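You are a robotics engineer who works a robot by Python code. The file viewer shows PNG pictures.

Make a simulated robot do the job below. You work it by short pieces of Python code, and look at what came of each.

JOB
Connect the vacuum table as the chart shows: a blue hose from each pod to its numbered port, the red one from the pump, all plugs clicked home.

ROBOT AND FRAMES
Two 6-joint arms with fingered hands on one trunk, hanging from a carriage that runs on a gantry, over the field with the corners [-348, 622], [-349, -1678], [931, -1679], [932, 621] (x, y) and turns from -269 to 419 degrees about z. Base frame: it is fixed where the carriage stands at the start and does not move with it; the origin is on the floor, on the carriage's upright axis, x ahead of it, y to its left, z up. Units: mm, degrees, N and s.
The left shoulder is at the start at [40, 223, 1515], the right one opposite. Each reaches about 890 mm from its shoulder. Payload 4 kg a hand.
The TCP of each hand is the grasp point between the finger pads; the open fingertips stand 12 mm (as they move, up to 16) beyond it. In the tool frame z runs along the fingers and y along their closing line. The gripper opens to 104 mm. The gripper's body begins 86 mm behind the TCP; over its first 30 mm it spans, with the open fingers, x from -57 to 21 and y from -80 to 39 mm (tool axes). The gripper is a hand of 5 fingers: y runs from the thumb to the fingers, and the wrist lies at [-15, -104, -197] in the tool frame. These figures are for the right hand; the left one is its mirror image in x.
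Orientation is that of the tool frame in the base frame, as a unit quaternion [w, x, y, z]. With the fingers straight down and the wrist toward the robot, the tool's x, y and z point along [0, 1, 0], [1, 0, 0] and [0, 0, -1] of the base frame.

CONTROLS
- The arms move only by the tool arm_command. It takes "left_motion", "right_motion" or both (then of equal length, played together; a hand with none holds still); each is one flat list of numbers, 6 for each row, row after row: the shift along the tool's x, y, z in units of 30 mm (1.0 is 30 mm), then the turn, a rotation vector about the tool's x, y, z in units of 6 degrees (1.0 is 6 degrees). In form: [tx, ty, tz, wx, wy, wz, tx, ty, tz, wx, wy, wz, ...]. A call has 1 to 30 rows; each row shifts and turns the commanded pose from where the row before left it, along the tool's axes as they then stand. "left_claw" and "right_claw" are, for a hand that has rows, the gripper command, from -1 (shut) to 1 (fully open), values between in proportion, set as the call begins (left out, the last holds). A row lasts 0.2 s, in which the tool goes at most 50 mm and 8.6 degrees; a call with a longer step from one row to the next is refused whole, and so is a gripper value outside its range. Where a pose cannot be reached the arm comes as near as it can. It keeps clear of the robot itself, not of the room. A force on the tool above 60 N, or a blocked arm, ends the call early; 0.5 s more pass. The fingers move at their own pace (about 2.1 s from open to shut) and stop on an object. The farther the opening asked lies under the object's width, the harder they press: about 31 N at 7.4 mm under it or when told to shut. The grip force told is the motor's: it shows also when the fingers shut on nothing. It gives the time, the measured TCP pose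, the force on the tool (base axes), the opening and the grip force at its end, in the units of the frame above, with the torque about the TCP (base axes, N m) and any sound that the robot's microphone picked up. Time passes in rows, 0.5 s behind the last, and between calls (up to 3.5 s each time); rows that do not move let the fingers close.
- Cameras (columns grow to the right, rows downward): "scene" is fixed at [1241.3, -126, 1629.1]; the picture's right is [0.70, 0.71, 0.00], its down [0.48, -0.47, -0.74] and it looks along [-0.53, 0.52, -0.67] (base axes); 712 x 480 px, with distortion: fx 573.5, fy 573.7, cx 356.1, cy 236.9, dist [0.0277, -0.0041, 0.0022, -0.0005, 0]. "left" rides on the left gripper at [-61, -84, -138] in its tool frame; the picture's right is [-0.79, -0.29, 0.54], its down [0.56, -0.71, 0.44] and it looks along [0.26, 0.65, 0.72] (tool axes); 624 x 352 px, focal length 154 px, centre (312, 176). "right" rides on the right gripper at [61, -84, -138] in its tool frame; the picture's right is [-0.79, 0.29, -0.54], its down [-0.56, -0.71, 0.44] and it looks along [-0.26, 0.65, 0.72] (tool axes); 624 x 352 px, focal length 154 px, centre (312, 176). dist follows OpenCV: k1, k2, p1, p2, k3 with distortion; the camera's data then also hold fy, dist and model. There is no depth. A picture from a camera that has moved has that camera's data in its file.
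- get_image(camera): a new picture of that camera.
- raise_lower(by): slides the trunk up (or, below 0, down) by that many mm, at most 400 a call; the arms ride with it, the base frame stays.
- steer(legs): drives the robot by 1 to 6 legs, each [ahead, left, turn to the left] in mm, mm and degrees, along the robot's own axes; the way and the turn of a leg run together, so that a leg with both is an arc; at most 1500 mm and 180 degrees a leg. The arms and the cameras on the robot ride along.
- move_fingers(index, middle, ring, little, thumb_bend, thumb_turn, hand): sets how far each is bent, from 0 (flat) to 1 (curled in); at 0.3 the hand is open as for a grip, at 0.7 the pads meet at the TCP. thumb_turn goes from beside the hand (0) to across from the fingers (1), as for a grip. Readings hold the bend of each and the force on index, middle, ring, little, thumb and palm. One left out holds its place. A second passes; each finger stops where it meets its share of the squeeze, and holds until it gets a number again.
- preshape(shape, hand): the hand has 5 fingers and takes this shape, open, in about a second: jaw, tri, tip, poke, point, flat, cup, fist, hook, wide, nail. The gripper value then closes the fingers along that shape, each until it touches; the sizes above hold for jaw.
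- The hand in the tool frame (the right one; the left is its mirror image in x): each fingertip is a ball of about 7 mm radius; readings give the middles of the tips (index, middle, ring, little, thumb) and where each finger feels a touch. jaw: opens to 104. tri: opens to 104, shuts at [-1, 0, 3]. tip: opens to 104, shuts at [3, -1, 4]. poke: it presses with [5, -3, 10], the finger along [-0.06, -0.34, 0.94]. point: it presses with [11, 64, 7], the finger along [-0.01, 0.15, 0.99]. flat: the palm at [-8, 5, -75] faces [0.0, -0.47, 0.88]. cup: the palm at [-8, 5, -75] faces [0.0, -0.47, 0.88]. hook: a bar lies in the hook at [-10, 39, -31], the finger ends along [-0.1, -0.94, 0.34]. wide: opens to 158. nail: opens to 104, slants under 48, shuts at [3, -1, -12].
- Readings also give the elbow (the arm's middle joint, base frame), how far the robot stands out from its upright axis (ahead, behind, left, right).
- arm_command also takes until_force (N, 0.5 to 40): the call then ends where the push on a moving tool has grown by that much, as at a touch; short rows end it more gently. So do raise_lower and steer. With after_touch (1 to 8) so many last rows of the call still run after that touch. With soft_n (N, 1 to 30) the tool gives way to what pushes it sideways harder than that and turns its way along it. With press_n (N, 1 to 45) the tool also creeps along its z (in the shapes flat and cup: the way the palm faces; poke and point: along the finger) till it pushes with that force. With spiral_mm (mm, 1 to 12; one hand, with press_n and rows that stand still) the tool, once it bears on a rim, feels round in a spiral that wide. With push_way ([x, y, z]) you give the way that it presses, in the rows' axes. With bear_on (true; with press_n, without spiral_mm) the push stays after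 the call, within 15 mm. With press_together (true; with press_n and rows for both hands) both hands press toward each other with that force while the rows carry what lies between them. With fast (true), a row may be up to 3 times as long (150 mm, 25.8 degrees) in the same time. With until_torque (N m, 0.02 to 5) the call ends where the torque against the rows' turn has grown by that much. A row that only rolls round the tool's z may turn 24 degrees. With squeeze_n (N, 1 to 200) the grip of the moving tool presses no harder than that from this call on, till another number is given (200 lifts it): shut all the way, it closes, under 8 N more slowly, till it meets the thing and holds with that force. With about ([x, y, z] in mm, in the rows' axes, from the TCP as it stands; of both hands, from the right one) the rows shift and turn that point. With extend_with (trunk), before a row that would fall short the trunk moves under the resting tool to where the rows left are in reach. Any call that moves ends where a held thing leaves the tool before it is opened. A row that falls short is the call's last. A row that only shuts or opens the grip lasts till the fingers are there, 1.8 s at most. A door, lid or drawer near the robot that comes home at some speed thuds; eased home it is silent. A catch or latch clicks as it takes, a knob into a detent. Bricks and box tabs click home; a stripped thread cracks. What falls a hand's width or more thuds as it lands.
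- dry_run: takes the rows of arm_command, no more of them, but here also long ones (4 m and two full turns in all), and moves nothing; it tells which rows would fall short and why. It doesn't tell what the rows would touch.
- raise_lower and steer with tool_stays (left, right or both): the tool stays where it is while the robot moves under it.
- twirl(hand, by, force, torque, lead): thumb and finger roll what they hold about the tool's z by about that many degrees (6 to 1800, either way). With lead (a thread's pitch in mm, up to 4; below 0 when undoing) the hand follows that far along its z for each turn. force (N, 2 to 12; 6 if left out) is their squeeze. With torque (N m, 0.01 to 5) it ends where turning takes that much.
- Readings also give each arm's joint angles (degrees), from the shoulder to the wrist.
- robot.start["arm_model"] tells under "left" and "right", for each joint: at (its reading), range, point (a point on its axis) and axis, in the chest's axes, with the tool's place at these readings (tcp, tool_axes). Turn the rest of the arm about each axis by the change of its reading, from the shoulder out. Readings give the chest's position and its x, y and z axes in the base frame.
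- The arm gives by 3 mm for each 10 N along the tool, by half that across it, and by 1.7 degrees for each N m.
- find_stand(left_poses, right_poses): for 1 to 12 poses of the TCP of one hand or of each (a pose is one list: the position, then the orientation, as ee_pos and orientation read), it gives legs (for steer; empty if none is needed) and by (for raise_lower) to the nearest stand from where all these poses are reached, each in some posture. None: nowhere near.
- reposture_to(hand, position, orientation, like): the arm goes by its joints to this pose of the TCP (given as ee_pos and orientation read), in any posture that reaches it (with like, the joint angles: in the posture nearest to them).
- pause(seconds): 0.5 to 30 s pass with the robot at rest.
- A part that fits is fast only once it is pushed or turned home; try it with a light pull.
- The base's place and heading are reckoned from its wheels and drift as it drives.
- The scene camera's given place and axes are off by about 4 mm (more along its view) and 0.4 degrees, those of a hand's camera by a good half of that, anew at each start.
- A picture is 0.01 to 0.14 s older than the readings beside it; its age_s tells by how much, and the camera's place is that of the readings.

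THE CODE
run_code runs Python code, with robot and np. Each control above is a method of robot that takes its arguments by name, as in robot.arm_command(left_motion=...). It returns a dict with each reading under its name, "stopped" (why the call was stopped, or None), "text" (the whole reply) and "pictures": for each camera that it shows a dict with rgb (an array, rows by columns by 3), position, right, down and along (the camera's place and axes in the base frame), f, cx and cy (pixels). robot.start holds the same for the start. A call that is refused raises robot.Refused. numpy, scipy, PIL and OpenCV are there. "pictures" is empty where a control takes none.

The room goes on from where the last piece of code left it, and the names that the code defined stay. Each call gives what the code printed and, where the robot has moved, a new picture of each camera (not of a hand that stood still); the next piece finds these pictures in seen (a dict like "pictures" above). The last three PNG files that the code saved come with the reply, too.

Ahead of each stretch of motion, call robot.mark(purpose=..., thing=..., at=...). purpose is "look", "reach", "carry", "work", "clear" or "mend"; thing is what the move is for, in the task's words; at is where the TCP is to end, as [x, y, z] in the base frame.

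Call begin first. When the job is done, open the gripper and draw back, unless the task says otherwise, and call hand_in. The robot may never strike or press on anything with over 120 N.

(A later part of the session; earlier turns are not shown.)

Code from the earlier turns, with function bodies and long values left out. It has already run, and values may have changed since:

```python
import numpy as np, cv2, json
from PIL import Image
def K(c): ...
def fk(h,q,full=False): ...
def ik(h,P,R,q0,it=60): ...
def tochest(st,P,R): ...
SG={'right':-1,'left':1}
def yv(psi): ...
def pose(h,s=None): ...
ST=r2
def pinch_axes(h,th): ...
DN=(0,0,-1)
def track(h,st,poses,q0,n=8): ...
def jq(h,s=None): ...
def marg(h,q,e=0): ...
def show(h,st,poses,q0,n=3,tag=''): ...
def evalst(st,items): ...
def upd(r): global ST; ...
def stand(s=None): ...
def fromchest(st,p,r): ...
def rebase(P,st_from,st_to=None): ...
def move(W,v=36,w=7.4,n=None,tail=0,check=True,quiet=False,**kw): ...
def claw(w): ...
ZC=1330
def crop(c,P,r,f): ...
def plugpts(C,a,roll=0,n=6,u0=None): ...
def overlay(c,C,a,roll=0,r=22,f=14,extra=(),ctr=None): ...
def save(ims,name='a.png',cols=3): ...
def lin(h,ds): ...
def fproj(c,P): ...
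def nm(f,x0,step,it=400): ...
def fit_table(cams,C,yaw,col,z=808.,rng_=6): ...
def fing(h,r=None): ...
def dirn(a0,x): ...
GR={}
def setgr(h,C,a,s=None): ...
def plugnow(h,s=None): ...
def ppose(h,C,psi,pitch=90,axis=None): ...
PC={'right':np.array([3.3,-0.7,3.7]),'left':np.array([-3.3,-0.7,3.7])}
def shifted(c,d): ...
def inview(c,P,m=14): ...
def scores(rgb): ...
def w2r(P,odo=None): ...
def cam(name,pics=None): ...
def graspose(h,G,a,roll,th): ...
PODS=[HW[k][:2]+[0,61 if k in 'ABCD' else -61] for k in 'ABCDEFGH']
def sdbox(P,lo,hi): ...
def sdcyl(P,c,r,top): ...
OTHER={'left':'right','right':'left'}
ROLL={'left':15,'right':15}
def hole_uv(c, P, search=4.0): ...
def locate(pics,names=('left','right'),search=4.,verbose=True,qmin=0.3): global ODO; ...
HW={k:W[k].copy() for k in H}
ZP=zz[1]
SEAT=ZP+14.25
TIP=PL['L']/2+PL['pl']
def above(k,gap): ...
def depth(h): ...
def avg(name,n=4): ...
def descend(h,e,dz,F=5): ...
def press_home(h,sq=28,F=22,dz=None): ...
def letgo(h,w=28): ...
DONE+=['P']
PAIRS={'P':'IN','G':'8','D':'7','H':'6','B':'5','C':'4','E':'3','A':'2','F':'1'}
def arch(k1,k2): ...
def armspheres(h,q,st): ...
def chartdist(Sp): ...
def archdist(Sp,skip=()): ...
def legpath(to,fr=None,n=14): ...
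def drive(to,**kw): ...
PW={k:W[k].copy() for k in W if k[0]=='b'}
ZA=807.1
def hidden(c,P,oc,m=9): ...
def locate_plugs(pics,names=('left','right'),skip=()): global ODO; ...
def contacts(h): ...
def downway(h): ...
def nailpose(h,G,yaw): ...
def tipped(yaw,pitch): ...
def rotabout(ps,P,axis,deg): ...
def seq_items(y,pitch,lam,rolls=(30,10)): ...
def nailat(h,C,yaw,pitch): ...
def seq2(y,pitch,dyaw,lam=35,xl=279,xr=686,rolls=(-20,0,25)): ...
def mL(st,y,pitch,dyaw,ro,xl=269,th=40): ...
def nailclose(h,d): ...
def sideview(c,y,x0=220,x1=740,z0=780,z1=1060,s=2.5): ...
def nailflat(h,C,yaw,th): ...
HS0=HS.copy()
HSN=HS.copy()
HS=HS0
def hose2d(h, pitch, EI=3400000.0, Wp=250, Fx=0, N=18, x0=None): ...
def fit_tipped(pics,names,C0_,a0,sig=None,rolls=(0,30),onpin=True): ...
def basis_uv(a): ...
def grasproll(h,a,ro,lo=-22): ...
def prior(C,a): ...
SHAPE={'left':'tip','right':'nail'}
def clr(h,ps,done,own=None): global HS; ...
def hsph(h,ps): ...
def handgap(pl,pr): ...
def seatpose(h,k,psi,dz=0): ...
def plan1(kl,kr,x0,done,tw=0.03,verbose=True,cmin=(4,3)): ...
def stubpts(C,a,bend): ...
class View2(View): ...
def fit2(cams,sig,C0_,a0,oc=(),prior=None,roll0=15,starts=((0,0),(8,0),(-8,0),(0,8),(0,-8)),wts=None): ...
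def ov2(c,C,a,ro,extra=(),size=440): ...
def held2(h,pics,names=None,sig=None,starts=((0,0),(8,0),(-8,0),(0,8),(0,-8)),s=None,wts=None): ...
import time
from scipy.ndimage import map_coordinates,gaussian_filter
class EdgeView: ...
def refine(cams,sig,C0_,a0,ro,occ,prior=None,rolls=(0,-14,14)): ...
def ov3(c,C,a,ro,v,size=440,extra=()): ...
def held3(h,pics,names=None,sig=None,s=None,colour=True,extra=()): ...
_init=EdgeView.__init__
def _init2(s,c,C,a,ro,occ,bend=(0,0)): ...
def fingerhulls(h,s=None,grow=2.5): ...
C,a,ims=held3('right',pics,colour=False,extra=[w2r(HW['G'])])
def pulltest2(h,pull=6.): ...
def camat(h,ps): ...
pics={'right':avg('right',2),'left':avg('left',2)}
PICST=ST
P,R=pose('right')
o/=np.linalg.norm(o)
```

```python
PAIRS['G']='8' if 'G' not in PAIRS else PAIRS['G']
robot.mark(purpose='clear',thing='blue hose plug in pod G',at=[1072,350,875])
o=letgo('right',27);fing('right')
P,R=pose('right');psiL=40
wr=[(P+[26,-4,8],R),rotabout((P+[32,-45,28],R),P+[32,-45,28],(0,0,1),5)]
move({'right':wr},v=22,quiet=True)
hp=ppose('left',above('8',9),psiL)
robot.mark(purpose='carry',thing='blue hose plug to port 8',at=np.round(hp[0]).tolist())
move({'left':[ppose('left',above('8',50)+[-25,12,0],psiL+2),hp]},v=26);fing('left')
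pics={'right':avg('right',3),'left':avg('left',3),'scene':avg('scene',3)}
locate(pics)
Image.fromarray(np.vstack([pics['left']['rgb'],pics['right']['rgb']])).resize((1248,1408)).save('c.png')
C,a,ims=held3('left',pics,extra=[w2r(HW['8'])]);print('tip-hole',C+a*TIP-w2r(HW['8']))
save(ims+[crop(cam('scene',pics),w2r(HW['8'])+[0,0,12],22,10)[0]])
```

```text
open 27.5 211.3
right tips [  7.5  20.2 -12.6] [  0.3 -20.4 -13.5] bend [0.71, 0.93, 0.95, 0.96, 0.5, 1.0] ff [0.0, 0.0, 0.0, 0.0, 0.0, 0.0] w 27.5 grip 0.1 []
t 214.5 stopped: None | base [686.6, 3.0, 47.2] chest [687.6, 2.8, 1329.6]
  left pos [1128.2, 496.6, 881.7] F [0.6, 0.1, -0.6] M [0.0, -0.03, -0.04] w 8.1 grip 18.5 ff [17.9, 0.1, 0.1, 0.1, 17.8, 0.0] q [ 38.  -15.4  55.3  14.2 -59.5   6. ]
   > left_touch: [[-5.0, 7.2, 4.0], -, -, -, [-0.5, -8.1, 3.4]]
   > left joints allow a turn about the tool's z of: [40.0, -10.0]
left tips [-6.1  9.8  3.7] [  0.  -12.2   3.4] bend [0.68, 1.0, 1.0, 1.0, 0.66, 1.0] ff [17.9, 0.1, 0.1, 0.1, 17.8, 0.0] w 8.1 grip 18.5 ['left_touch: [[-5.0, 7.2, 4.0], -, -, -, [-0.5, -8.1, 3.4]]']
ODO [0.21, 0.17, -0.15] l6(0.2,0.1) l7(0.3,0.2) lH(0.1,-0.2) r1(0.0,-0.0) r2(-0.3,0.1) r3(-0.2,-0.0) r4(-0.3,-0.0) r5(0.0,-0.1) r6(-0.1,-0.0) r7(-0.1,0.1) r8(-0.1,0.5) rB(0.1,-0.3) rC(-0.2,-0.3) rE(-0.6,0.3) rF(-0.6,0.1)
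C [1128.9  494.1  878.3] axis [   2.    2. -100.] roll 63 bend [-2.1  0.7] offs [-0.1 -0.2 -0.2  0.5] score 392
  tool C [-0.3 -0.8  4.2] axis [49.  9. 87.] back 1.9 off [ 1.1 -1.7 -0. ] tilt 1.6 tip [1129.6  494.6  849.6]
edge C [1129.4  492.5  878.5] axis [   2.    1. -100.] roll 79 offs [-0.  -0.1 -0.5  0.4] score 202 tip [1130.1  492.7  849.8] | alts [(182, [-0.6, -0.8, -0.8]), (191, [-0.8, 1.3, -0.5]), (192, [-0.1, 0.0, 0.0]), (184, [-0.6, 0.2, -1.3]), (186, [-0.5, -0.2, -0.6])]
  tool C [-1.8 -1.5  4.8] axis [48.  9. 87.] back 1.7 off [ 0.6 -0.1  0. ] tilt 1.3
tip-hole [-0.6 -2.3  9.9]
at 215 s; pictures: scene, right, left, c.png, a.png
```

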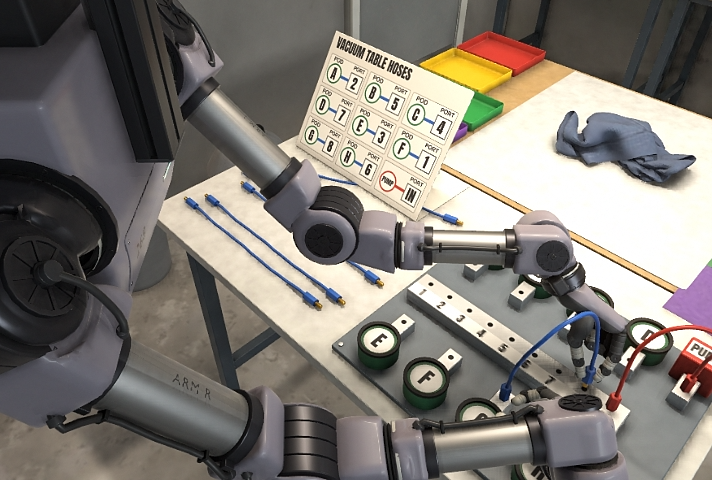

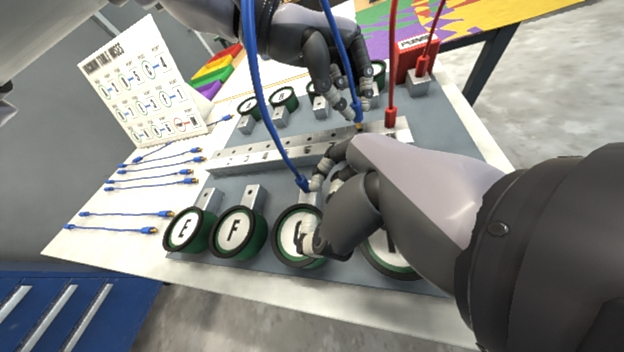

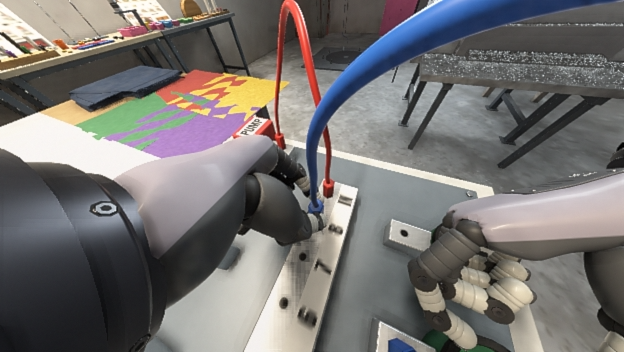

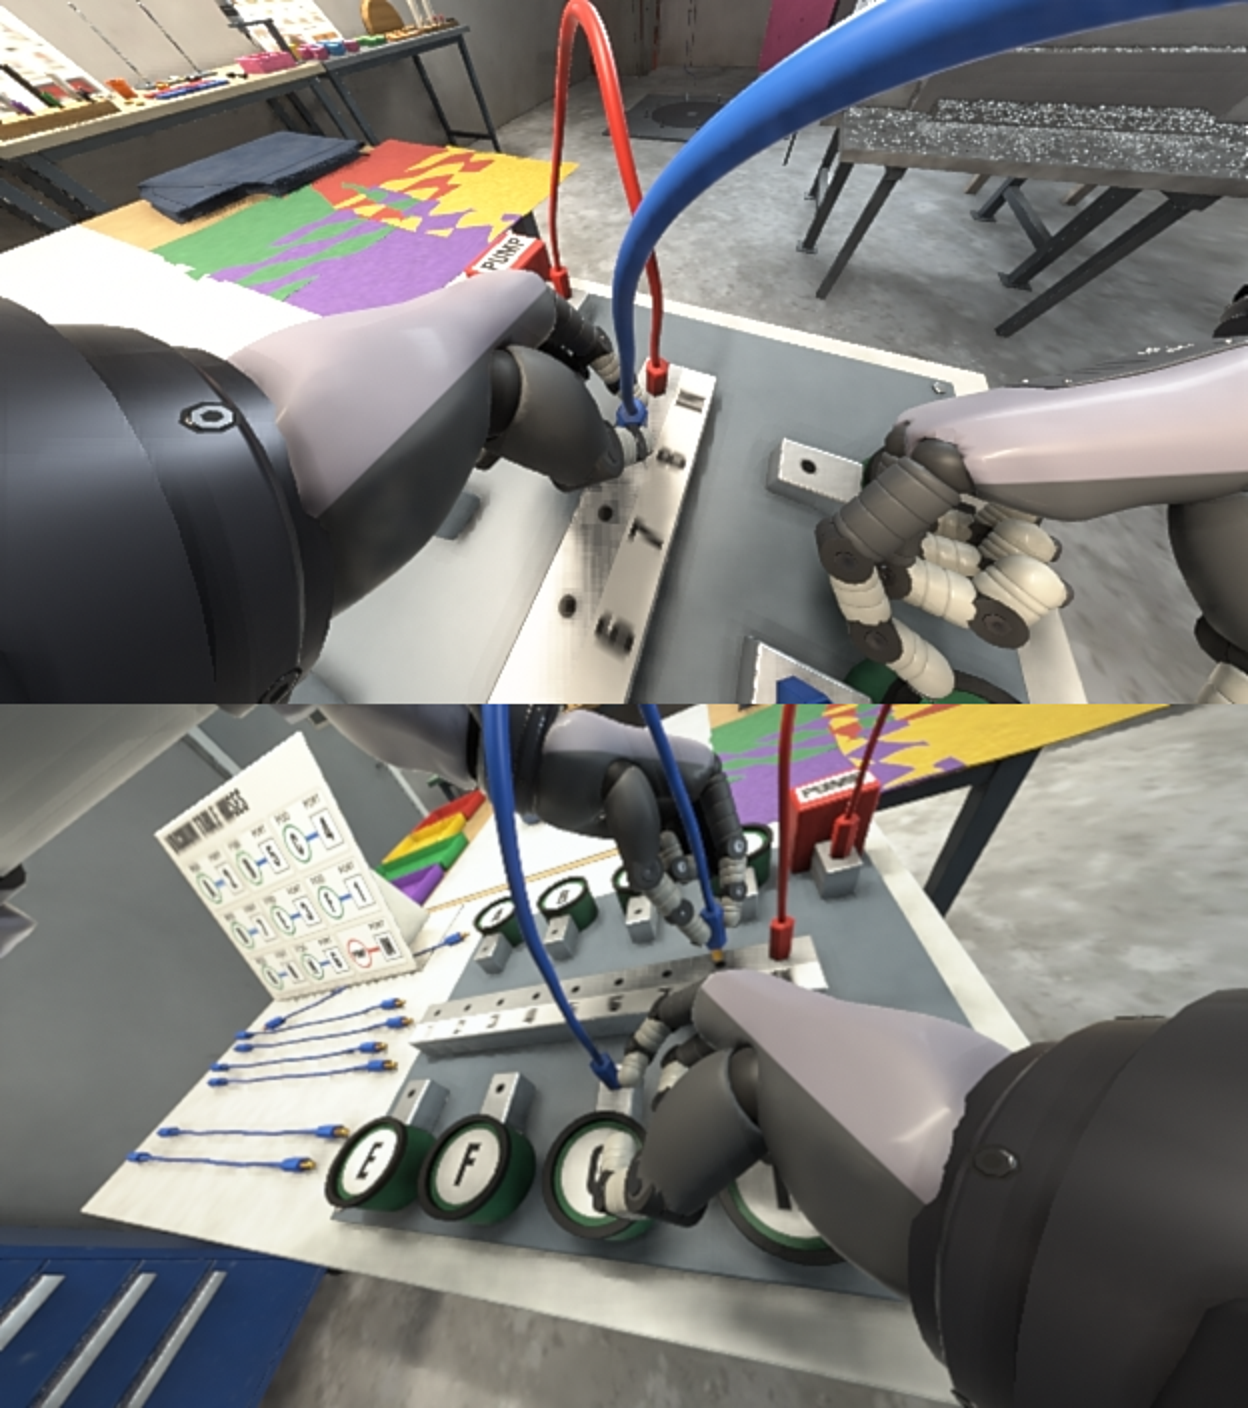

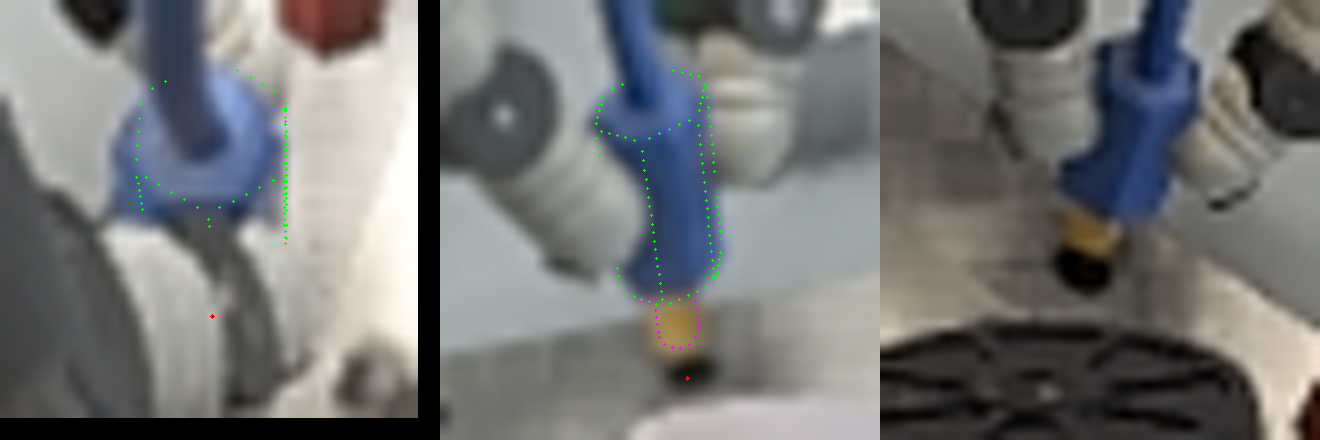

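```python
def _init3(s,c,C,a,ro,occ=(),bend=(0,0)):
    _init(s,c,C,a,ro,());P,T,ids=s.samples(C,a,ro);keep=s.visible(C,a,ro,ids,P)
    t=(P-C)@a;ax=C+np.outer(np.clip(t,-11,11),a);ax[ids[:,0]>=3]=C+np.outer(np.clip(t[ids[:,0]>=3],17,24),a)
    uv=fproj(c,P);d=fproj(c,ax)-uv;n=np.linalg.norm(d,axis=1,keepdims=True);q=uv+d/np.maximum(n,1e-6)*np.minimum(n,1.6)
    px=np.stack([map_coordinates(c['rgb'][...,k].astype('f'),q[:,::-1].T,order=1,mode='nearest') for k in range(3)],1);sc_=scores(px[None])
    keep&=np.where(ids[:,0]>=3,sc_['gold'][0]>0.35,sc_['blue'][0]>0.4)
    hull=cv2.convexHull(fproj(c,stubpts(C,a,(0,0))[0]).astype('f'))
    if (c['position']-C)@a<0:
        for i in np.nonzero(keep)[0]:
            if cv2.pointPolygonTest(hull,(float(uv[i,0]),float(uv[i,1])),True)>-0.8: keep[i]=False
    s.keep=keep
EdgeView.__init__=_init3
def localcam(n,pics,P,skip=(),rad=140):
    c=cam(n,pics);ds=[];ws=[]
    for k in HW:
        Q=w2r(HW[k]);d=np.linalg.norm(Q[:2]-np.array(P)[:2])
        if k in DONE or k in skip or d>rad or not inview(c,Q,8): continue
        uv,q,dd=hole_uv(c,Q,4.)
        if q>0.35: ds.append(uv-fproj(c,Q)[0]);ws.append(1/(40+d)**2)
    if not ds: return c,0
    ds=np.array(ds);ws=np.array(ws);m=np.median(ds,0);ok=np.linalg.norm(ds-m,axis=1)<0.8
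    if ok.sum()==0: return c,0
    m=ws[ok]@ds[ok]/ws[ok].sum();print('  local',n,np.round(m,2).tolist(),int(ok.sum()));return shifted(c,m),int(ok.sum())
def fit4(cams,sig,C0_,a0,ro,occ,prior,lam=0.35,wide=True):
    n=len(cams)
    def run(C0_,a0,ro,bend,offs,it,step=1.):
        es=[EdgeView(shifted(c,offs[2*i:2*i+2]),C0_,a0,ro) for i,c in enumerate(cams)];vs=[View2(dict(c),C0_,a0,occ) for c in cams]
        def f(x):
            a=dirn(a0,x[3:5]);C=x[:3];t=prior(C,a)+0.03*(x[6:8]@x[6:8]);b,p=plugpts(C,a,x[5]);st=stubpts(C,a,x[6:8])
            for i in range(n):
                d=x[8+2*i:10+2*i];v=vs[i];v.c['cx']=cams[i]['cx']+d[0];v.c['cy']=cams[i]['cy']+d[1]
                t+=-es[i].score(C,a,x[5],d-offs[2*i:2*i+2])-lam*v.score2(b,p,st,(v.c['position']-C)@a>14.25)+(d@d)/sig[i]**2
            return t
        o=nm(f,np.r_[C0_,0,0,ro,bend,offs],np.array([1,1,1,3,3,8,2,2]+[.4]*(2*n))*step,it);o=nm(f,o.x,np.array([.6,.6,.6,2,2,5,1,1]+[.25]*(2*n))*step,it)
        return o.fun,o.x[:3],dirn(a0,o.x[3:5]),o.x[5],o.x[6:8],o.x[8:],es
    rs=[run(C0_-np.array([0,0,dz]),a0,ro+d,(0,0),np.zeros(2*n),300) for d,dz in ([(0,1.),(-20,1.),(20,1.),(0,2.5)] if wide else [(0,0),(0,1.5)])]
    b=min(rs,key=lambda r:r[0]);b=run(*b[1:6],450,0.8)
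    print('fit C',b[1],'axis',np.round(b[2]*100),'roll %.0f'%b[3],'offs',b[5],'score %.0f'%-b[0],'| alts',[(round(-r[0]),np.round(r[1]+r[2]*TIP-b[1]-b[2]*TIP,1).tolist()) for r in rs])
    return b[1],b[2],b[3],[shifted(c,b[5][2*i:2*i+2]) for i,c in enumerate(cams)],b[6]
def held4(h,pics,names=None,k=None,colour=True,s=None,wide=True):
    s=s or ST;names=names or [h,OTHER[h]];P,R=pose(h,s);ft=np.array(s[h+'_fingertips']);mid=P+R@(ft[0]+ft[4])/2;C,a=plugnow(h,s);cams=[];sig=[]
    for n in names:
        c,m=localcam(n,pics,w2r(HW[k]),skip=(k,)) if k and n!=h else (cam(n,pics),0)
        cams.append(c);sig.append(0.3 if n==h else 0.25 if m else 0.6 if n!='scene' else 1.0)
    def prior(C,a): d=mid-C;off=d-a*(d@a);return 0.25*(off@off)
    oc=fingerhulls(h,s)
    if colour: C,a,ROLL[h],_=fit2(cams,sig,C,a,oc,prior,ROLL[h],((0,0),(8,0),(-8,0)))
    C,a,ro,cs,vs=fit4(cams,sig,C,a,ROLL[h],oc,prior,wide=wide);ROLL[h]=ro
    print('  tool C',R.T@(C-P),'axis',np.round(R.T@a*100),'back %.1f'%((C-mid)@a),'off',(mid-C)-a*((mid-C)@a),'tilt %.1f'%np.degrees(np.arccos(-a[2])),('tip-hole %s'%(C+a*TIP-w2r(HW[k])) if k else ''))
    for v,c in zip(vs,cs): v.c=c
    return C,a,[ov3(c,C,a,ro,v,extra=[w2r(HW[k])] if k else ()) for c,v in zip(cs,vs)]
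t0=time.time();ROLL['left']=60
C,a,ims=held4('left',pics,['left','right','scene'],'8');print(time.time()-t0)
save(ims)
```

```text
local right [-0.05, 0.0] 4
  local scene [-0.04, -0.03] 2
C [1128.9  493.9  877.4] axis [   2.    2. -100.] roll 61 bend [-3.1 -0.1] offs [-0.2 -0.2 -0.  -0.  -0.1  0. ] score 554
fit C [1128.4  493.6  876.9] axis [   5.   -1. -100.] roll 55 offs [0.  0.  0.  0.1 0.1 0.1] score 495 | alts [(502, [-0.1, 0.0, -0.1]), (488, [0.3, 0.3, -0.3]), (460, [0.2, -0.4, 0.5]), (485, [0.1, -0.2, -0.1])]
  tool C [ 0.3 -1.4  5.4] axis [46. 10. 88.] back 3.2 off [ 1.8 -1.3  0.1] tilt 3.1 tip-hole [-0.8 -1.5  8.4]
20.57532572746277
at 215 s; pictures: a.png
```

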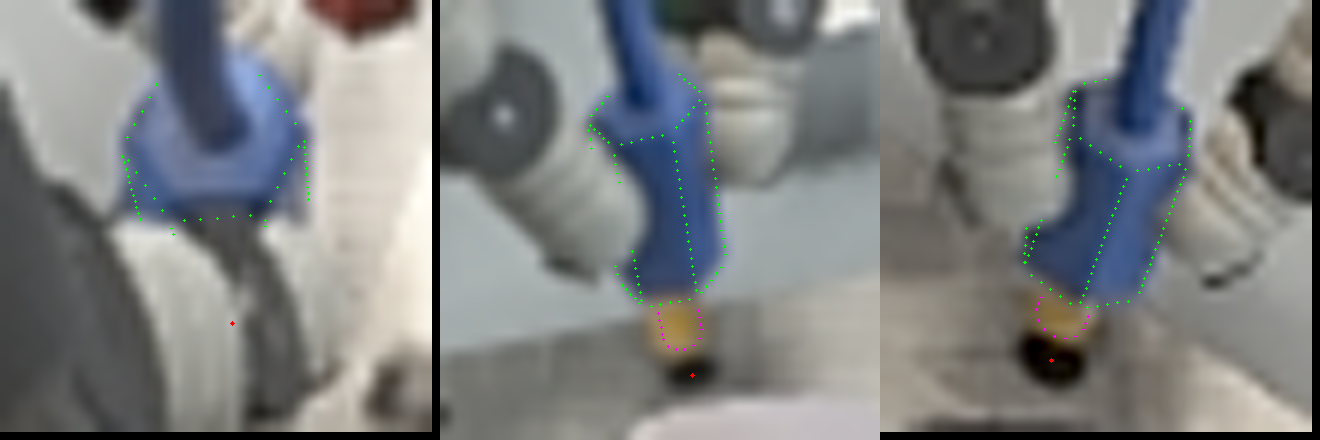

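```python
a_=a*0.6+0.4*np.array([.02,.02,-1]);a_/=np.linalg.norm(a_);tipP=C+a*TIP+[-0.1,0.35,0];setgr('left',tipP-a_*TIP,a_)
def tiperr(h,k): C,a=plugnow(h);return w2r(HW[k])-(C+a*TIP)
def godown(h,k,gap=3.0,dz=11,F=5):
    e=tiperr(h,k);upd(robot.arm_command(**{h+'_motion':lin(h,[(e[0],e[1],(e[2]+gap)/2),(0,0,(e[2]+gap)/2)])}))
    e=tiperr(h,k);print('before descent',e)
    return descend(h,e*0.8,-e[2]+dz-3,F)
robot.mark(purpose='work',thing='blue hose plug into port 8',at=np.round(seatpose('left','8',psiL)[0]).tolist())
r=godown('left','8');print(tiperr('left','8'))
```

```text
before descent [-0.1 -1.2 -5.6]
t 217.7 stopped: None | base [686.6, 3.0, 47.2] chest [687.6, 2.9, 1329.6]
  left pos [1130.1, 498.1, 864.7] F [-0.4, 0.7, 3.9] M [-0.06, -0.02, -0.02] w 8.9 grip 18.4 ff [18.5, 0.1, 0.1, 0.1, 19.1, 0.0] q [ 38.9 -14.9  50.6  15.5 -55.8   4.7]
   > left_touch: [[-6.5, 6.7, 3.8], -, -, -, [-1.6, -8.1, 3.0]]
   > left joints allow a turn about the tool's z of: [30.0, -20.0]
left tips [-6.1  9.8  3.7] [ -0.5 -11.2   3.1] bend [0.68, 1.0, 1.0, 1.0, 0.66, 1.0] ff [18.5, 0.1, 0.1, 0.1, 19.1, 0.0] w 8.9 grip 18.4 ['left_touch: [[-6.5, 6.7, 3.8], -, -, -, [-1.6, -8.1, 3.0]]']
depth 8.6 tip xy [1131.8  495.3]
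[-1.1 -0.3  8.6]
at 218 s; pictures: scene, left
```

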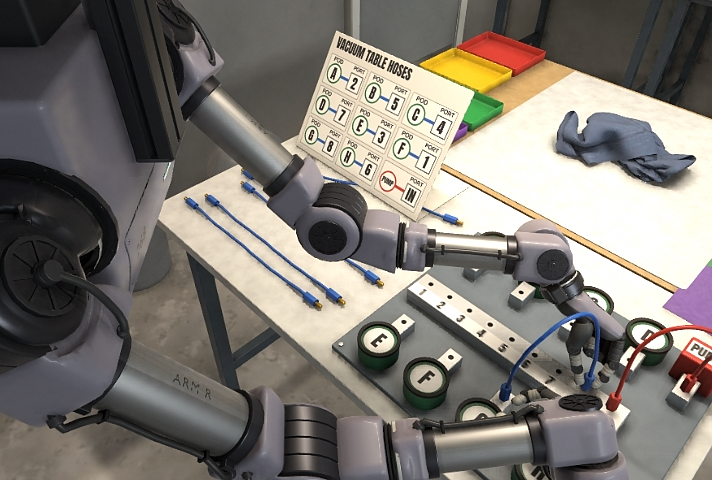

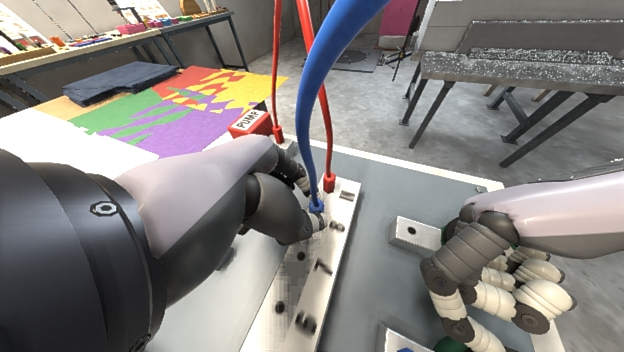

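```python
r=press_home('left',sq=28,F=20)
if 'snap' in r['text']: pulltest2('left')
```

```text
t 219.5 stopped: None | base [686.6, 2.9, 47.2] chest [687.7, 2.8, 1329.7]
  left pos [1131.6, 499.2, 857.6] F [-4.9, -6.4, 19.6] M [-0.17, 0.05, 0.02] w 7.8 grip 27.6 ff [26.1, 0.0, 0.0, 0.0, 33.8, 0.1] q [ 39.7 -14.7  47.9  16.2 -53.7   4. ]
   > left_touch: [[-5.4, 4.5, 3.3], -, -, -, [0.1, -8.0, 2.6]]
   > left joints allow a turn about the tool's z of: [30.0, -50.0]
   > heard: snap
left tips [-6.9  9.1  2.4] [  0.8 -12.4   3.5] bend [0.7, 1.0, 1.0, 1.0, 0.66, 1.0] ff [26.1, 0.0, 0.0, 0.0, 33.8, 0.1] w 7.8 grip 27.6 ['left_touch: [[-5.4, 4.5, 3.3], -, -, -, [0.1, -8.0, 2.6]]']
depth 15.7
pull 13.0 mm: F [0.1, -2.4, -0.8] depth 15.7 -> 13.5 w 7.3 []
at 221 s; pictures: scene, left
```

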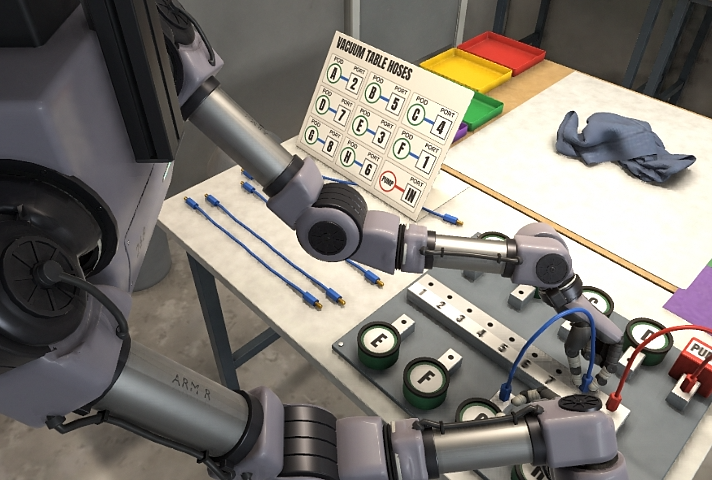

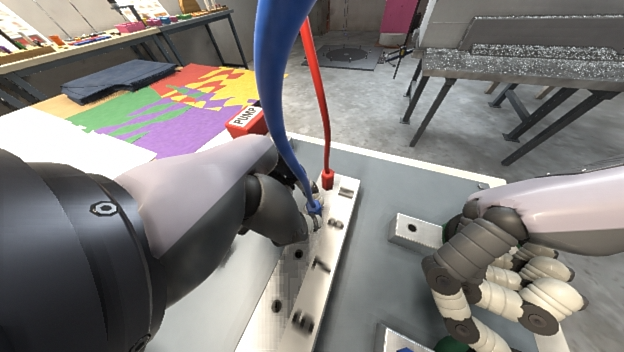

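```python
r=upd(robot.arm_command(left_motion=lin('left',[(0,0,2),(0,0,2),(0,0,0)])));print(r['left_contact_force'],depth('left'),r['left_gripper_width'],[l for l in r['text'].split('\n') if 'heard' in l])
pics={'right':avg('right',2),'left':avg('left',2),'scene':avg('scene',2)}
Q=w2r(HW['8'])+[0,0,SEAT-ZP]
save([ov2(cam(n,pics),Q,np.array(DN,float),60) for n in('left','right','scene')]+[crop(cam('scene',pics),Q+[0,0,70],70,3)[0]],cols=4)
```

```text
[2.3, -1.0, -8.2] 12.432898992548303 6.4 []
at 222 s; pictures: scene, a.png
```

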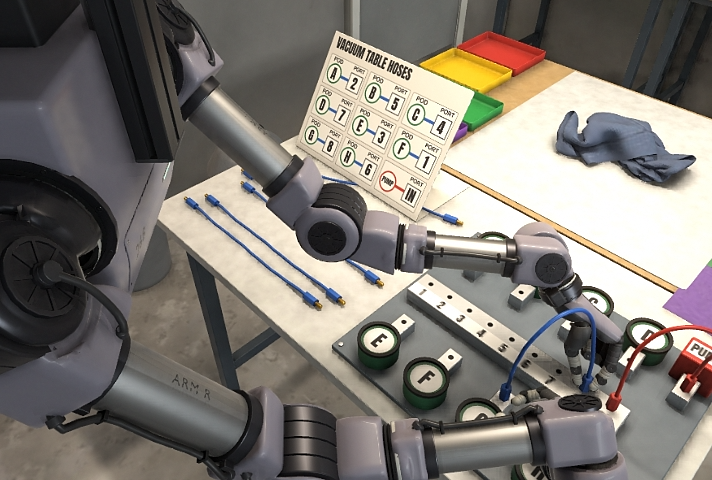

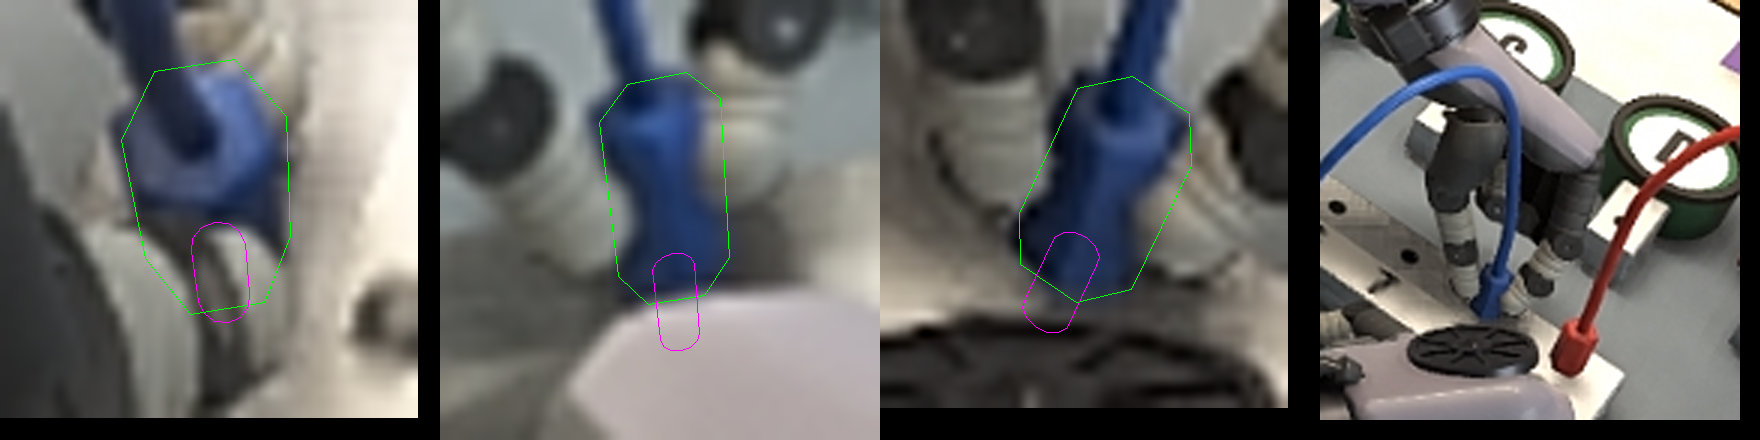

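```python
DONE.append('8');print(DONE,PAIRS)
print([l for l in ST['text'].split('\n') if 'stands out' in l or 'trunk' in l])
Image.fromarray(robot.start['pictures']['scene']['rgb']).save('b.png')
def nomgr(h,shape,th):
    a=pinch_axes(h,th)[0];pc=PC[h] if shape=='tip' else np.array([-SG[h]*4.0,-2,-12.5])
    return (pc+4*a,a)
def nompose(h,C,psi,shape,th):
    old=GR[h];GR[h]=nomgr(h,shape,th);ps=ppose(h,C,psi);GR[h]=old;return ps
t0=time.time();TAB={}
st0=(0,0,0,ZC)
AH=(450,520,590,660,730,800);LA=(-80,0,80,160,240,320,400,480)
for ah in AH:
    for la in LA:
        for rng in (range(15,91,15),range(0,-151,-15)):
            q=np.array([35,-5,55,30,-70,5.])
            for dp in rng:
                ps=nompose('right',(ah,-la,SEAT+10),dp,'tip',36);q2,e=ik('right',*tochest(st0,*ps),q,40)
                m=marg('right',q2,e);TAB[ah,la,dp]=(m,q2)
                if e<1:q=q2
print(time.time()-t0)
for dp in range(90,-151,-15):
    print('dpsi',dp,' | '.join(' '.join('%3.0f'%max(TAB[ah,la,dp][0],-9) for la in LA) for ah in AH[1:5]))
```

```text
['IN', 'P', 'G', '8'] {'P': 'IN', 'G': '8', 'D': '7', 'H': '6', 'B': '5', 'C': '4', 'E': '3', 'A': '2', 'F': '1'}
['trunk travel left (down, up): [-504.0, 296.0]', 'stands out: [717.0, 94.0, 291.0, 283.0]']
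10.140620946884155
dpsi 90  -9  -9  -9  -9  -9  -9  -9  -9 |  -9  -9  -9  -9  -9  -9  -9  -9 |  -9  -9  -9  -9  -9  -9  -9  -9 |  -9  -9  -9  -9  -9  -9  -9  -9
dpsi 75  -9  -9   5   4  -9  -9  -9  -9 |  -9  -9  -9  -9  -9  -9  -9  -9 |  -9  -9  -9  -9  -9  -9  -9  -9 |  -9  -9  -9  -9  -9  -9  -9  -9
dpsi 60   2   7   5   4   4  -9  -9  -9 |  -9  -9  -9  -9  -9  -9  -9  -9 |  -9  -9  -9  -9  -9  -9  -9  -9 |  -9  -9  -9  -9  -9  -9  -9  -9
dpsi 45  -5   2   7   6   6   6  -9  -9 |  -9  10  11  10  -9  -9  -9  -9 |  -9  -9  -9  -9  -9  -9  -9  -9 |  -9  -9  -9  -9  -9  -9  -9  -9
dpsi 30  -9  -2   9   9   9   9   8  -9 |   1   7  11  11  10  -9  -9  -9 |  -9  -9  -9  -9  -9  -9  -9  -9 |  -9  -9  -9  -9  -9  -9  -9  -9
dpsi 15  -9  -6   5  11  12  12  12  11 |  -9   0  10  13  12  12  -9  -9 |  -9  11  14  13  -9  -9  -9  -9 |  -9  -9  -9  -9  -9  -9  -9  -9
dpsi 0  -9  -9   1  14  15  16  16  15 |  -9  -6   4  15  15  15  15  -9 |  -2   3  11  17  17  13  -9  -9 |  -9  -9  -9  -9  -9  -9  -9  -9
dpsi -15  -9  -9  -5   9  16  17  15  15 |  -9  -9  -2  10  17  17  17  17 |  -9  -4   4  14  17  16  14  -9 |  -9   6  11  12   9  -9  -9  -9
dpsi -30  -9  -9  -9   2  17  16  14  12 |  -9  -9  -7   4  17  16  15  14 |  -9  -9  -1   8  15  15  14  13 |  -9   3   8  11  12  11  -9  -9
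dpsi -45  -9  -9  -9  -5  10  16  14  12 |  -9  -9  -9  -2  11  16  14  13 |  -9  -9  -6   2  12  14  13  12 |  -9   0   4  10  11  11  10  -9
dpsi -60  -9  -9  -9  -9   3  17  15  13 |  -9  -9  -9  -6   5  16  15  13 |  -9  -9  -9  -2   7  14  13  12 |  -9  -9   2   7  12  11  10  -9
dpsi -75  -9  -9  -9  -9  -3  11  17  16 |  -9  -9  -9  -9   0  12  17  15 |  -9  -9  -9  -4   4  13  15  13 |  -9  -9   2   6  12  12  11   6
dpsi -90  -9  -9  -9  -9  -6   6  15  16 |  -9  -9  -9  -9  -3   7  16  17 |  -9  -9  -9  -5   2  11  17  15 |  -9  -9  -9   5   9  10   9   1
dpsi -105  -9  -9  -9  -9  -9   3  13  14 |  -9  -9  -9  -9  -5   4  14  15 |  -9  -9  -9  -3   3  10  14  15 |  -9  -9  -9  -9  -9  -9  -9  -9
dpsi -120  -9  -9  -9  -9  -9   1  10  11 |  -9  -9  -9  -9  -3   5  11  12 |  -9  -9  -9  -9   5   7   9   9 |  -9  -9  -9  -9  -9  -9  -9  -9
dpsi -135  -9  -9  -9  -9  -8   0   7   8 |  -9  -9  -9  -9  -0   5   6   7 |  -9  -9  -9  -9  -9  -9  -9  -9 |  -9  -9  -9  -9  -9  -9  -9  -9
dpsi -150  -9  -9  -9  -9  -9   2   3   4 |  -9  -9  -9  -9  -9  -9   1   2 |  -9  -9  -9  -9  -9  -9  -9  -9 |  -9  -9  -9  -9  -9  -9  -9  -9
at 222 s; pictures: b.png
```

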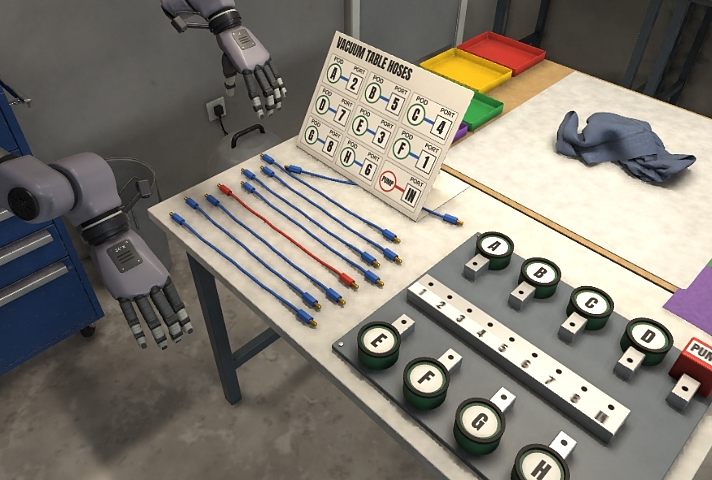

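```python
ORDER=[('D','7'),('H','6'),('B','5'),('C','4'),('E','3'),('A','2'),('F','1')]
def archpts(done):
    return np.vstack([arch(k,PAIRS[k]) for k in PAIRS if k in done and PAIRS[k] in done])
def handclear(h,shape,th,k,psi,done):
    old=SHAPE[h];SHAPE[h]=shape;ps=nompose(h,(*HW[k][:2],SEAT),psi,shape,th)
    c=clr(h,ps,done,k);S_=hsph(h,ps);SHAPE[h]=old
    S_=np.vstack([S_,np.r_[ps[0]+ps[1]@(np.array([5,-20,-95.])*[-SG[h],1,1]),28]])
    A_=archpts(done);return c,(np.linalg.norm(S_[:,None,:3]-A_[None],axis=2)-S_[:,3:]-3).min()
done=list(DONE)
for pod,port in ORDER:
    print('==',pod,port)
    near=pod in 'EFGH'
    for h,shape,th,k in ([('right','nail',45,pod),('left','tip',34,port)] if near else [('right','nail',44,port),('right','tip',34,port),('left','tip',34,pod),('left','nail',45,pod)]):
        rng=range(-90,121,15) if h=='right' else range(-45,166,15)
        print(' ',h[0],shape,k,' '.join('%d:%.0f/%.0f'%(p,*handclear(h,shape,th,k,p,done)) for p in rng if min(handclear(h,shape,th,k,p,done))>-6))
    done+=[pod,port]
```

```text
== D 7
  r nail 7 -90:-3/37 -75:-3/32 -60:-1/27 -45:3/22 -30:5/10 -15:-4/-1
  r tip 7 -90:9/37 -75:9/32 -60:9/27 -45:9/22 -30:6/11 -15:1/-4 75:-3/-6
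  l tip D -15:6/25 0:10/25 15:8/33 30:10/45 45:9/54 60:7/62 75:4/47 90:4/37 105:4/3
  l nail D 75:-4/54 90:-2/36 105:0/20
== H 6
  r nail H -90:-2/1 30:-4/69 45:-1/68 60:6/57 75:5/48 90:5/44 105:6/42 120:8/36
  l tip 6 -30:-6/-5 0:-5/-0 15:1/6 30:9/15 45:9/22 60:9/27 75:9/32 90:9/38 105:9/23 120:9/6
== B 5
  r nail 5 -90:-3/38 -75:-3/33 -60:-2/27 -45:3/22 -30:5/13 -15:-3/5
  r tip 5 -90:9/37 -75:9/32 -60:9/27 -45:9/22 -30:9/15 -15:1/6 0:-6/-1
  l tip B -45:8/80 -30:9/89 -15:10/100 0:10/111 15:10/120 30:10/125 45:9/130 60:7/129 75:4/124 90:4/118 105:4/109 120:4/93 135:6/80 150:9/61 165:10/25
  l nail B -45:0/80 -30:-4/88 75:-4/119 90:-2/110 105:0/102 120:5/96 135:7/81 150:9/64 165:9/27
== C 4
  r nail 4 -90:-3/36 -75:-3/32 -60:-2/27 -45:3/22 -30:5/13 -15:-3/5
  r tip 4 -90:9/21 -75:9/32 -60:9/27 -45:9/22 -30:9/15 -15:1/6 0:-6/-1 60:-4/-0
  l tip C -45:8/32 -30:9/46 -15:10/43 0:10/38 15:10/22 30:10/10 45:9/-2 90:4/4
  l nail C -45:0/35 -30:-4/45 90:-2/5 105:0/8
== E 3
  r nail E -90:-2/123 -75:-5/132 30:-4/95 45:-0/89 60:6/88 75:5/84 90:5/60 105:6/22 120:8/-0
  l tip 3 0:-6/-1 15:1/6 30:9/15 45:9/22 60:9/27 75:9/32 90:9/37 105:9/38 120:9/33 135:9/28 150:9/23 165:9/17
== A 2
  r nail 2 -90:-3/38 -75:-3/33 -60:-2/28 -45:3/22 -30:4/13 -15:-3/5
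  r tip 2 -90:9/37 -75:9/32 -60:9/27 -45:9/22 -30:9/13 -15:1/6
  l tip A -45:8/29 -30:9/41 -15:10/41 0:10/44 15:10/54 30:10/66 45:9/76 60:7/84 75:4/89 90:4/83 105:4/66 120:4/46 135:6/7
  l nail A -45:0/34 -30:-4/41 75:-4/89 90:-2/88 105:0/79 120:5/53 135:7/12
== F 1
  r nail F -90:-2/5 30:-4/40 45:-0/32 60:6/21 75:3/8 90:0/-0
  l tip 1 0:-5/-0 15:1/6 30:9/15 45:9/22 60:9/27 75:9/32 90:9/38 105:9/33 120:9/16 135:9/2
at 222 s; pictures: none, as the robot has not moved
```

```python
def nailpose(h,G,yaw):
    s=-SG[h];a=yv(yaw);y=np.cross([0,0,1.],a)*s
    yt=np.array([s*7.4,26,1.6]);yt/=np.linalg.norm(yt);zt=np.array([0,0,1.]);zt-=yt*(zt@yt);zt/=np.linalg.norm(zt)
    R=np.array([y,DN,np.cross(y,DN)]).T@np.array([yt,zt,np.cross(yt,zt)])
    return np.array(G,float)-R@np.array([s*3.8,-1.8,-12.5]),R
def pickitems(R_,L_,thL=41,rolls=(-15,5,25),drag=0):
    a=tipped(180,22);G=np.array([L_[0]+7,L_[1],814.])
    return [('right',[nailat('right',(R_[0],R_[1],ZA),0,0),nailat('right',(R_[0]+drag,R_[1],ZA),0,-30),nailat('right',(R_[0]+drag,R_[1],ZA),0,-50)],[31,-9,48,-25,-44,29]),
            ('right',[nailat('right',(L_[0]+345,R_[1],920),2,20)],[30,-5,75,10,-72,11]),
            ('left',[graspose('left',G,a,ro,thL) for ro in rolls],[29,-12,47,-55,-48,21])]
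for drag in (0,25):
  for zc in (1290,1330,1370):
    it=pickitems((662,326),(254,326),drag=drag)
    def f(x): return -evalst((x[0],x[1],x[2],zc),it)[0]
    o=nm(f,(465,-315,91),[20,20,3],80);st=(*o.x,zc);print(drag,zc,np.round(o.x,1),round(-o.fun,1),[[round(float(marg(h,q)),1) for q in evalst(st,[(h,p,q0)])[1]] for h,p,q0 in it])
```

```text
0 1290 [ 493.1 -335.1   91.8] 1.2 [[4.2, 1.2, 1.2], [2.1], [1.2, 4.5, 5.6]]
0 1330 [ 473.5 -306.8   90.4] -0.3 [[3.7, 0.9, 0.0], [0.9], [-0.3, 1.3, 8.5]]
0 1370 [ 485.5 -304.2   90.4] -3.8 [[4.1, 4.0, 0.0], [-0.1], [3.2, 4.3, 0.0]]
25 1290 [ 497.7 -341.1   91.8] 2.2 [[4.3, 3.4, 2.2], [2.2], [2.2, 5.9, 2.5]]
25 1330 [ 498.9 -315.1   93.5] 1.1 [[4.0, 3.2, 2.3], [1.3], [1.1, 3.3, 1.9]]
25 1370 [ 465.8 -315.7   92.4] -2.6 [[7.9, 7.7, 0.0], [4.9], [2.8, 5.8, 0.0]]
at 222 s; pictures: none, as the robot has not moved
```

```python
def armsph(h,q,st):
    global HS
    HS=HSN if SHAPE[h]=='nail' else HS0
    try: return armspheres(h,q,st)
    finally: HS=HS0
def fixdist(S_):
    P=S_[:,:3];d=[sdcyl(P,c,37,846) for c in PODS]+[sdbox(P,(1211,637,700),(1273,695,883)),sdbox(P,(792,455,700),(1200,513,ZP)),sdbox(P,(192,245,700),(1400,900,815))]
    d+=[sdcyl(P,HW[k],8,ZP+29) for k in DONE]
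    return (np.min(d,0)-S_[:,3]).min()
def sweep2(tos,qs=None,fr=None,hs=('left','right')):
    if np.isscalar(tos[0]): tos=[tos]
    for h in hs:
        q=qs[h] if qs and h in qs else jq(h);f=fr or stand();Ss=[]
        for to in tos: Ss+=[armsph(h,q,s) for s in legpath(to,f)];f=(*to[:3],f[3])
        print(' sweep',h,'chart %.0f'%min(map(chartdist,Ss)),'arches',[int(archdist(s)) for s in Ss][:10],'min %.0f'%min(map(archdist,Ss)),'fixed %.0f'%min(map(fixdist,Ss)))
def pathclear(h,poses,st=None,q0=None,n=4):
    st=st or stand();t=track(h,st,poses,jq(h) if q0 is None else q0,n);Ss=[armsph(h,q[:6],st) for q in t]
    print(' path',h,'margin %.1f'%min(marg(h,q[:6],q[6]) for q in t),'arches',[int(archdist(s)) for s in Ss],'fixed',[int(fixdist(s)) for s in Ss],'chart %.0f'%min(map(chartdist,Ss)));return t[-1][:6]
def pickstands(R_,L_): return (R_[0]-228,R_[1]-622,92.5,ZC),(L_[0]+246,L_[1]-640,89.5,ZC)
def lefthover(L_): return graspose('left',np.array([L_[0]+2,L_[1]+38,900.]),tipped(180,52),0,38)
R_,L_=PW['b2R'],PW['b2L'];S1,S2=pickstands(R_,L_);print(S1,S2)
P,R=pose('left');o=R@np.array([0,0,-1.]);o[2]=0;o/=np.linalg.norm(o)
tl=rebase(lefthover(L_),S2);print(tl[0])
wl=[(P+o*22+[0,0,12],R),(P+o*62+[-20,0,45],R),tl]
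ql=pathclear('left',[pose('left')]+wl)
sweep2(S1,{'left':ql})
print([np.round(fromchest(s,*fk('right',jq('right')))[0]) for s in legpath(S1)][:6])
```

```text
(np.float64(433.73013404211656), np.float64(-296.244108666538), 92.5, 1330) (np.float64(499.7713577608414), np.float64(-313.7300393756851), 89.5, 1330)
[960.  670.5 903.2]
 path left margin 4.8 arches [11, 10, 11, 13, 17, 24, 33, 46, 57, 101, 124, 138, 150] fixed [4, 4, 6, 8, 12, 21, 34, 48, 59, 59, 47, 46, 44] chart 255
 sweep left chart 35 arches [150, 197, 246, 296, 346, 396, 447, 498, 549, 599] min 150 fixed 45
 sweep right chart 272 arches [26, -1, -5, 16, 37, 52, 81, 118, 160, 205] min -5 fixed 1
[array([1074.,  349.,  877.]), array([1025.,  357.,  877.]), array([976., 362., 877.]), array([926., 364., 877.]), array([877., 363., 877.]), array([827., 359., 877.])]
at 222 s; pictures: none, as the robot has not moved
```

```python
for d in ((0,0,110),(0,-40,110),(-30,-60,110),(0,-80,110)):
    tr=rebase(nailat('right',np.array([R_[0],R_[1],ZA])+d,0,10),S1);print(d,tr[0])
    qr=pathclear('right',[pose('right'),tr]);sweep2(S1,{'right':qr},hs=('right',))
```

```text
(0, 0, 110) [1291.9  278.1  903.6]
 path right margin 7.2 arches [25, 85, 135, 173, 181] fixed [13, 32, 46, 73, 93] chart 506
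 sweep right chart 297 arches [181, 142, 110, 91, 60, 13, -1, 39, 83, 127] min -2 fixed 42
(0, -40, 110) [1263.5  249.9  903.6]
 path right margin 7.2 arches [25, 82, 138, 179, 186] fixed [13, 32, 46, 69, 93] chart 506
 sweep right chart 331 arches [186, 154, 131, 106, 64, 24, 28, 69, 109, 151] min 25 fixed 56
(-30, -60, 110) [1228.2  257.1  903.6]
 path right margin 4.1 arches [25, 73, 121, 163, 163] fixed [13, 32, 46, 58, 86] chart 506
 sweep right chart 340 arches [163, 138, 122, 80, 41, 28, 61, 104, 145, 187] min 29 fixed 62
(0, -80, 110) [1235.1  221.7  903.6]
 path right margin 7.2 arches [25, 79, 134, 187, 196] fixed [13, 32, 46, 68, 94] chart 506
 sweep right chart 367 arches [196, 172, 153, 113, 77, 55, 65, 98, 140, 178] min 56 fixed 63
at 222 s; pictures: none, as the robot has not moved
```

```python
def lefthover(L_): return graspose('left',np.array([L_[0]-4,L_[1]+22,900.]),tipped(180,56),0,38)
tl=rebase(lefthover(L_),S2);tr=rebase(nailat('right',np.array([R_[0],R_[1]-60,ZA+100]),0,10),S1)
robot.mark(purpose='clear',thing='blue hose plug in port 8',at=np.round(tl[0]).tolist())
o=letgo('left',26);P,R=pose('left')
wl=[(P+o*22+[0,0,12],R),(P+o*62+[-20,0,45],R),tl]
ql=pathclear('left',[pose('left')]+wl);qr=pathclear('right',[pose('right'),tr]);sweep2(S1,{'left':ql,'right':qr})
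move({'left':wl,'right':[tr]},v=30,right_claw=claw(24))
pics={'right':avg('right',2),'left':avg('left',2),'scene':avg('scene',2)}
ims=[]
for k in('G','8'):
    Q=w2r(HW[k])+[0,0,SEAT-ZP];ims+=[ov2(cam(n,pics),Q,np.array(DN,float),0,size=330) for n in('left','right','scene')]
save(ims)
```

```text
open 26.3 224.7
 path left margin 4.6 arches [12, 11, 11, 13, 16, 24, 33, 45, 57, 102, 132, 151, 171] fixed [4, 4, 5, 8, 11, 21, 33, 47, 58, 59, 47, 47, 44] chart 235
 path right margin 7.3 arches [25, 80, 135, 180, 187] fixed [13, 29, 41, 62, 83] chart 505
 sweep left chart 38 arches [171, 219, 268, 318, 368, 418, 469, 520, 571, 621] min 171 fixed 45
 sweep right chart 346 arches [187, 159, 140, 109, 69, 37, 45, 83, 124, 164] min 38 fixed 53
t 227.2 stopped: None | base [686.6, 3.0, 47.2] chest [687.5, 2.7, 1329.6]
  left pos [944.1, 662.6, 906.2] F [-0.2, -1.1, 0.0] M [0.01, 0.02, -0.04] w 25.7 grip 0.1 ff [0.1, 0.1, 0.0, 0.1, 0.0, 0.0] q [ 32.2  -2.5  71.6  -7.3 -68.   15.6]
  right pos [1250.4, 236.1, 894.5] F [0.0, 1.1, 1.1] M [-0.01, 0.05, 0.01] w 23.4 grip 0.1 ff [0.0, 0.1, 0.1, 0.1, 0.0, 0.1] q [ 11.8  -2.7  98.9  -5.9 -72.1  21.5]
   > left joints allow a turn about the tool's z of: [80.0, -80.0]
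   > right joints allow a turn about the tool's z of: [110.0, -140.0]
at 227 s; pictures: scene, right, left
```

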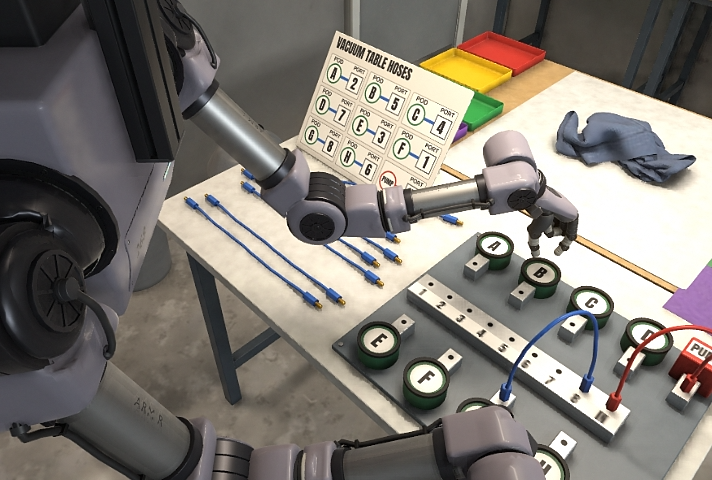

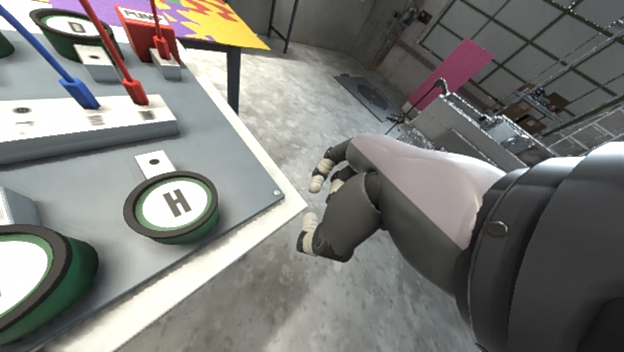

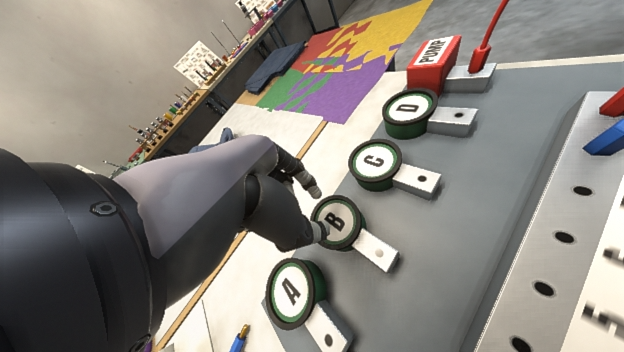

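```python
ims=[ov2(cam('scene',pics),w2r(HW[k])+[0,0,SEAT-ZP],np.array(DN,float),0,size=330) for k in('G','8')]
robot.mark(purpose='reach',thing='blue hose for pod D, right plug',at=[round(R_[0]),round(R_[1]),795])
drive(S1[:3])
pics={'right':avg('right',2),'left':avg('left',2),'scene':avg('scene',2)}
GONE=['b1L','b1R'];locate_plugs(pics,skip=GONE)
CR,yR,sc=fit_table([cam('right',pics)],w2r(R_),0,'blue',ZA,4);print(CR,yR,sc,w2r(R_))
save(ims+[overlay(cam('right',pics),CR,yv(yR),r=20,f=8)])
```

```text
t 230.1 stopped: None | base [434.4, -292.1, 92.2] chest [435.6, -293.6, 1330.4]
[ 435.6 -293.6   92.4 1330.4]
ODO [-2.68, 0.26, -0.06] lb2L(-0.5,-0.3) lb3L(-0.2,-0.3) lb5L(0.1,-0.5) lb6L(0.1,-0.2) lb7L(0.1,-0.0) lb8L(0.1,0.4) rb2R(-1.3,1.2) rb5L(2.1,-2.0) rb5R(-1.7,-0.3) rb6L(3.4,-3.1) rb6R(-1.4,-0.6)
[663.3 326.6 807.1] 1.9926564712359296 136.42908932603197 [664.5 325.5 807.1]
at 230 s; pictures: scene, right, left, a.png
```

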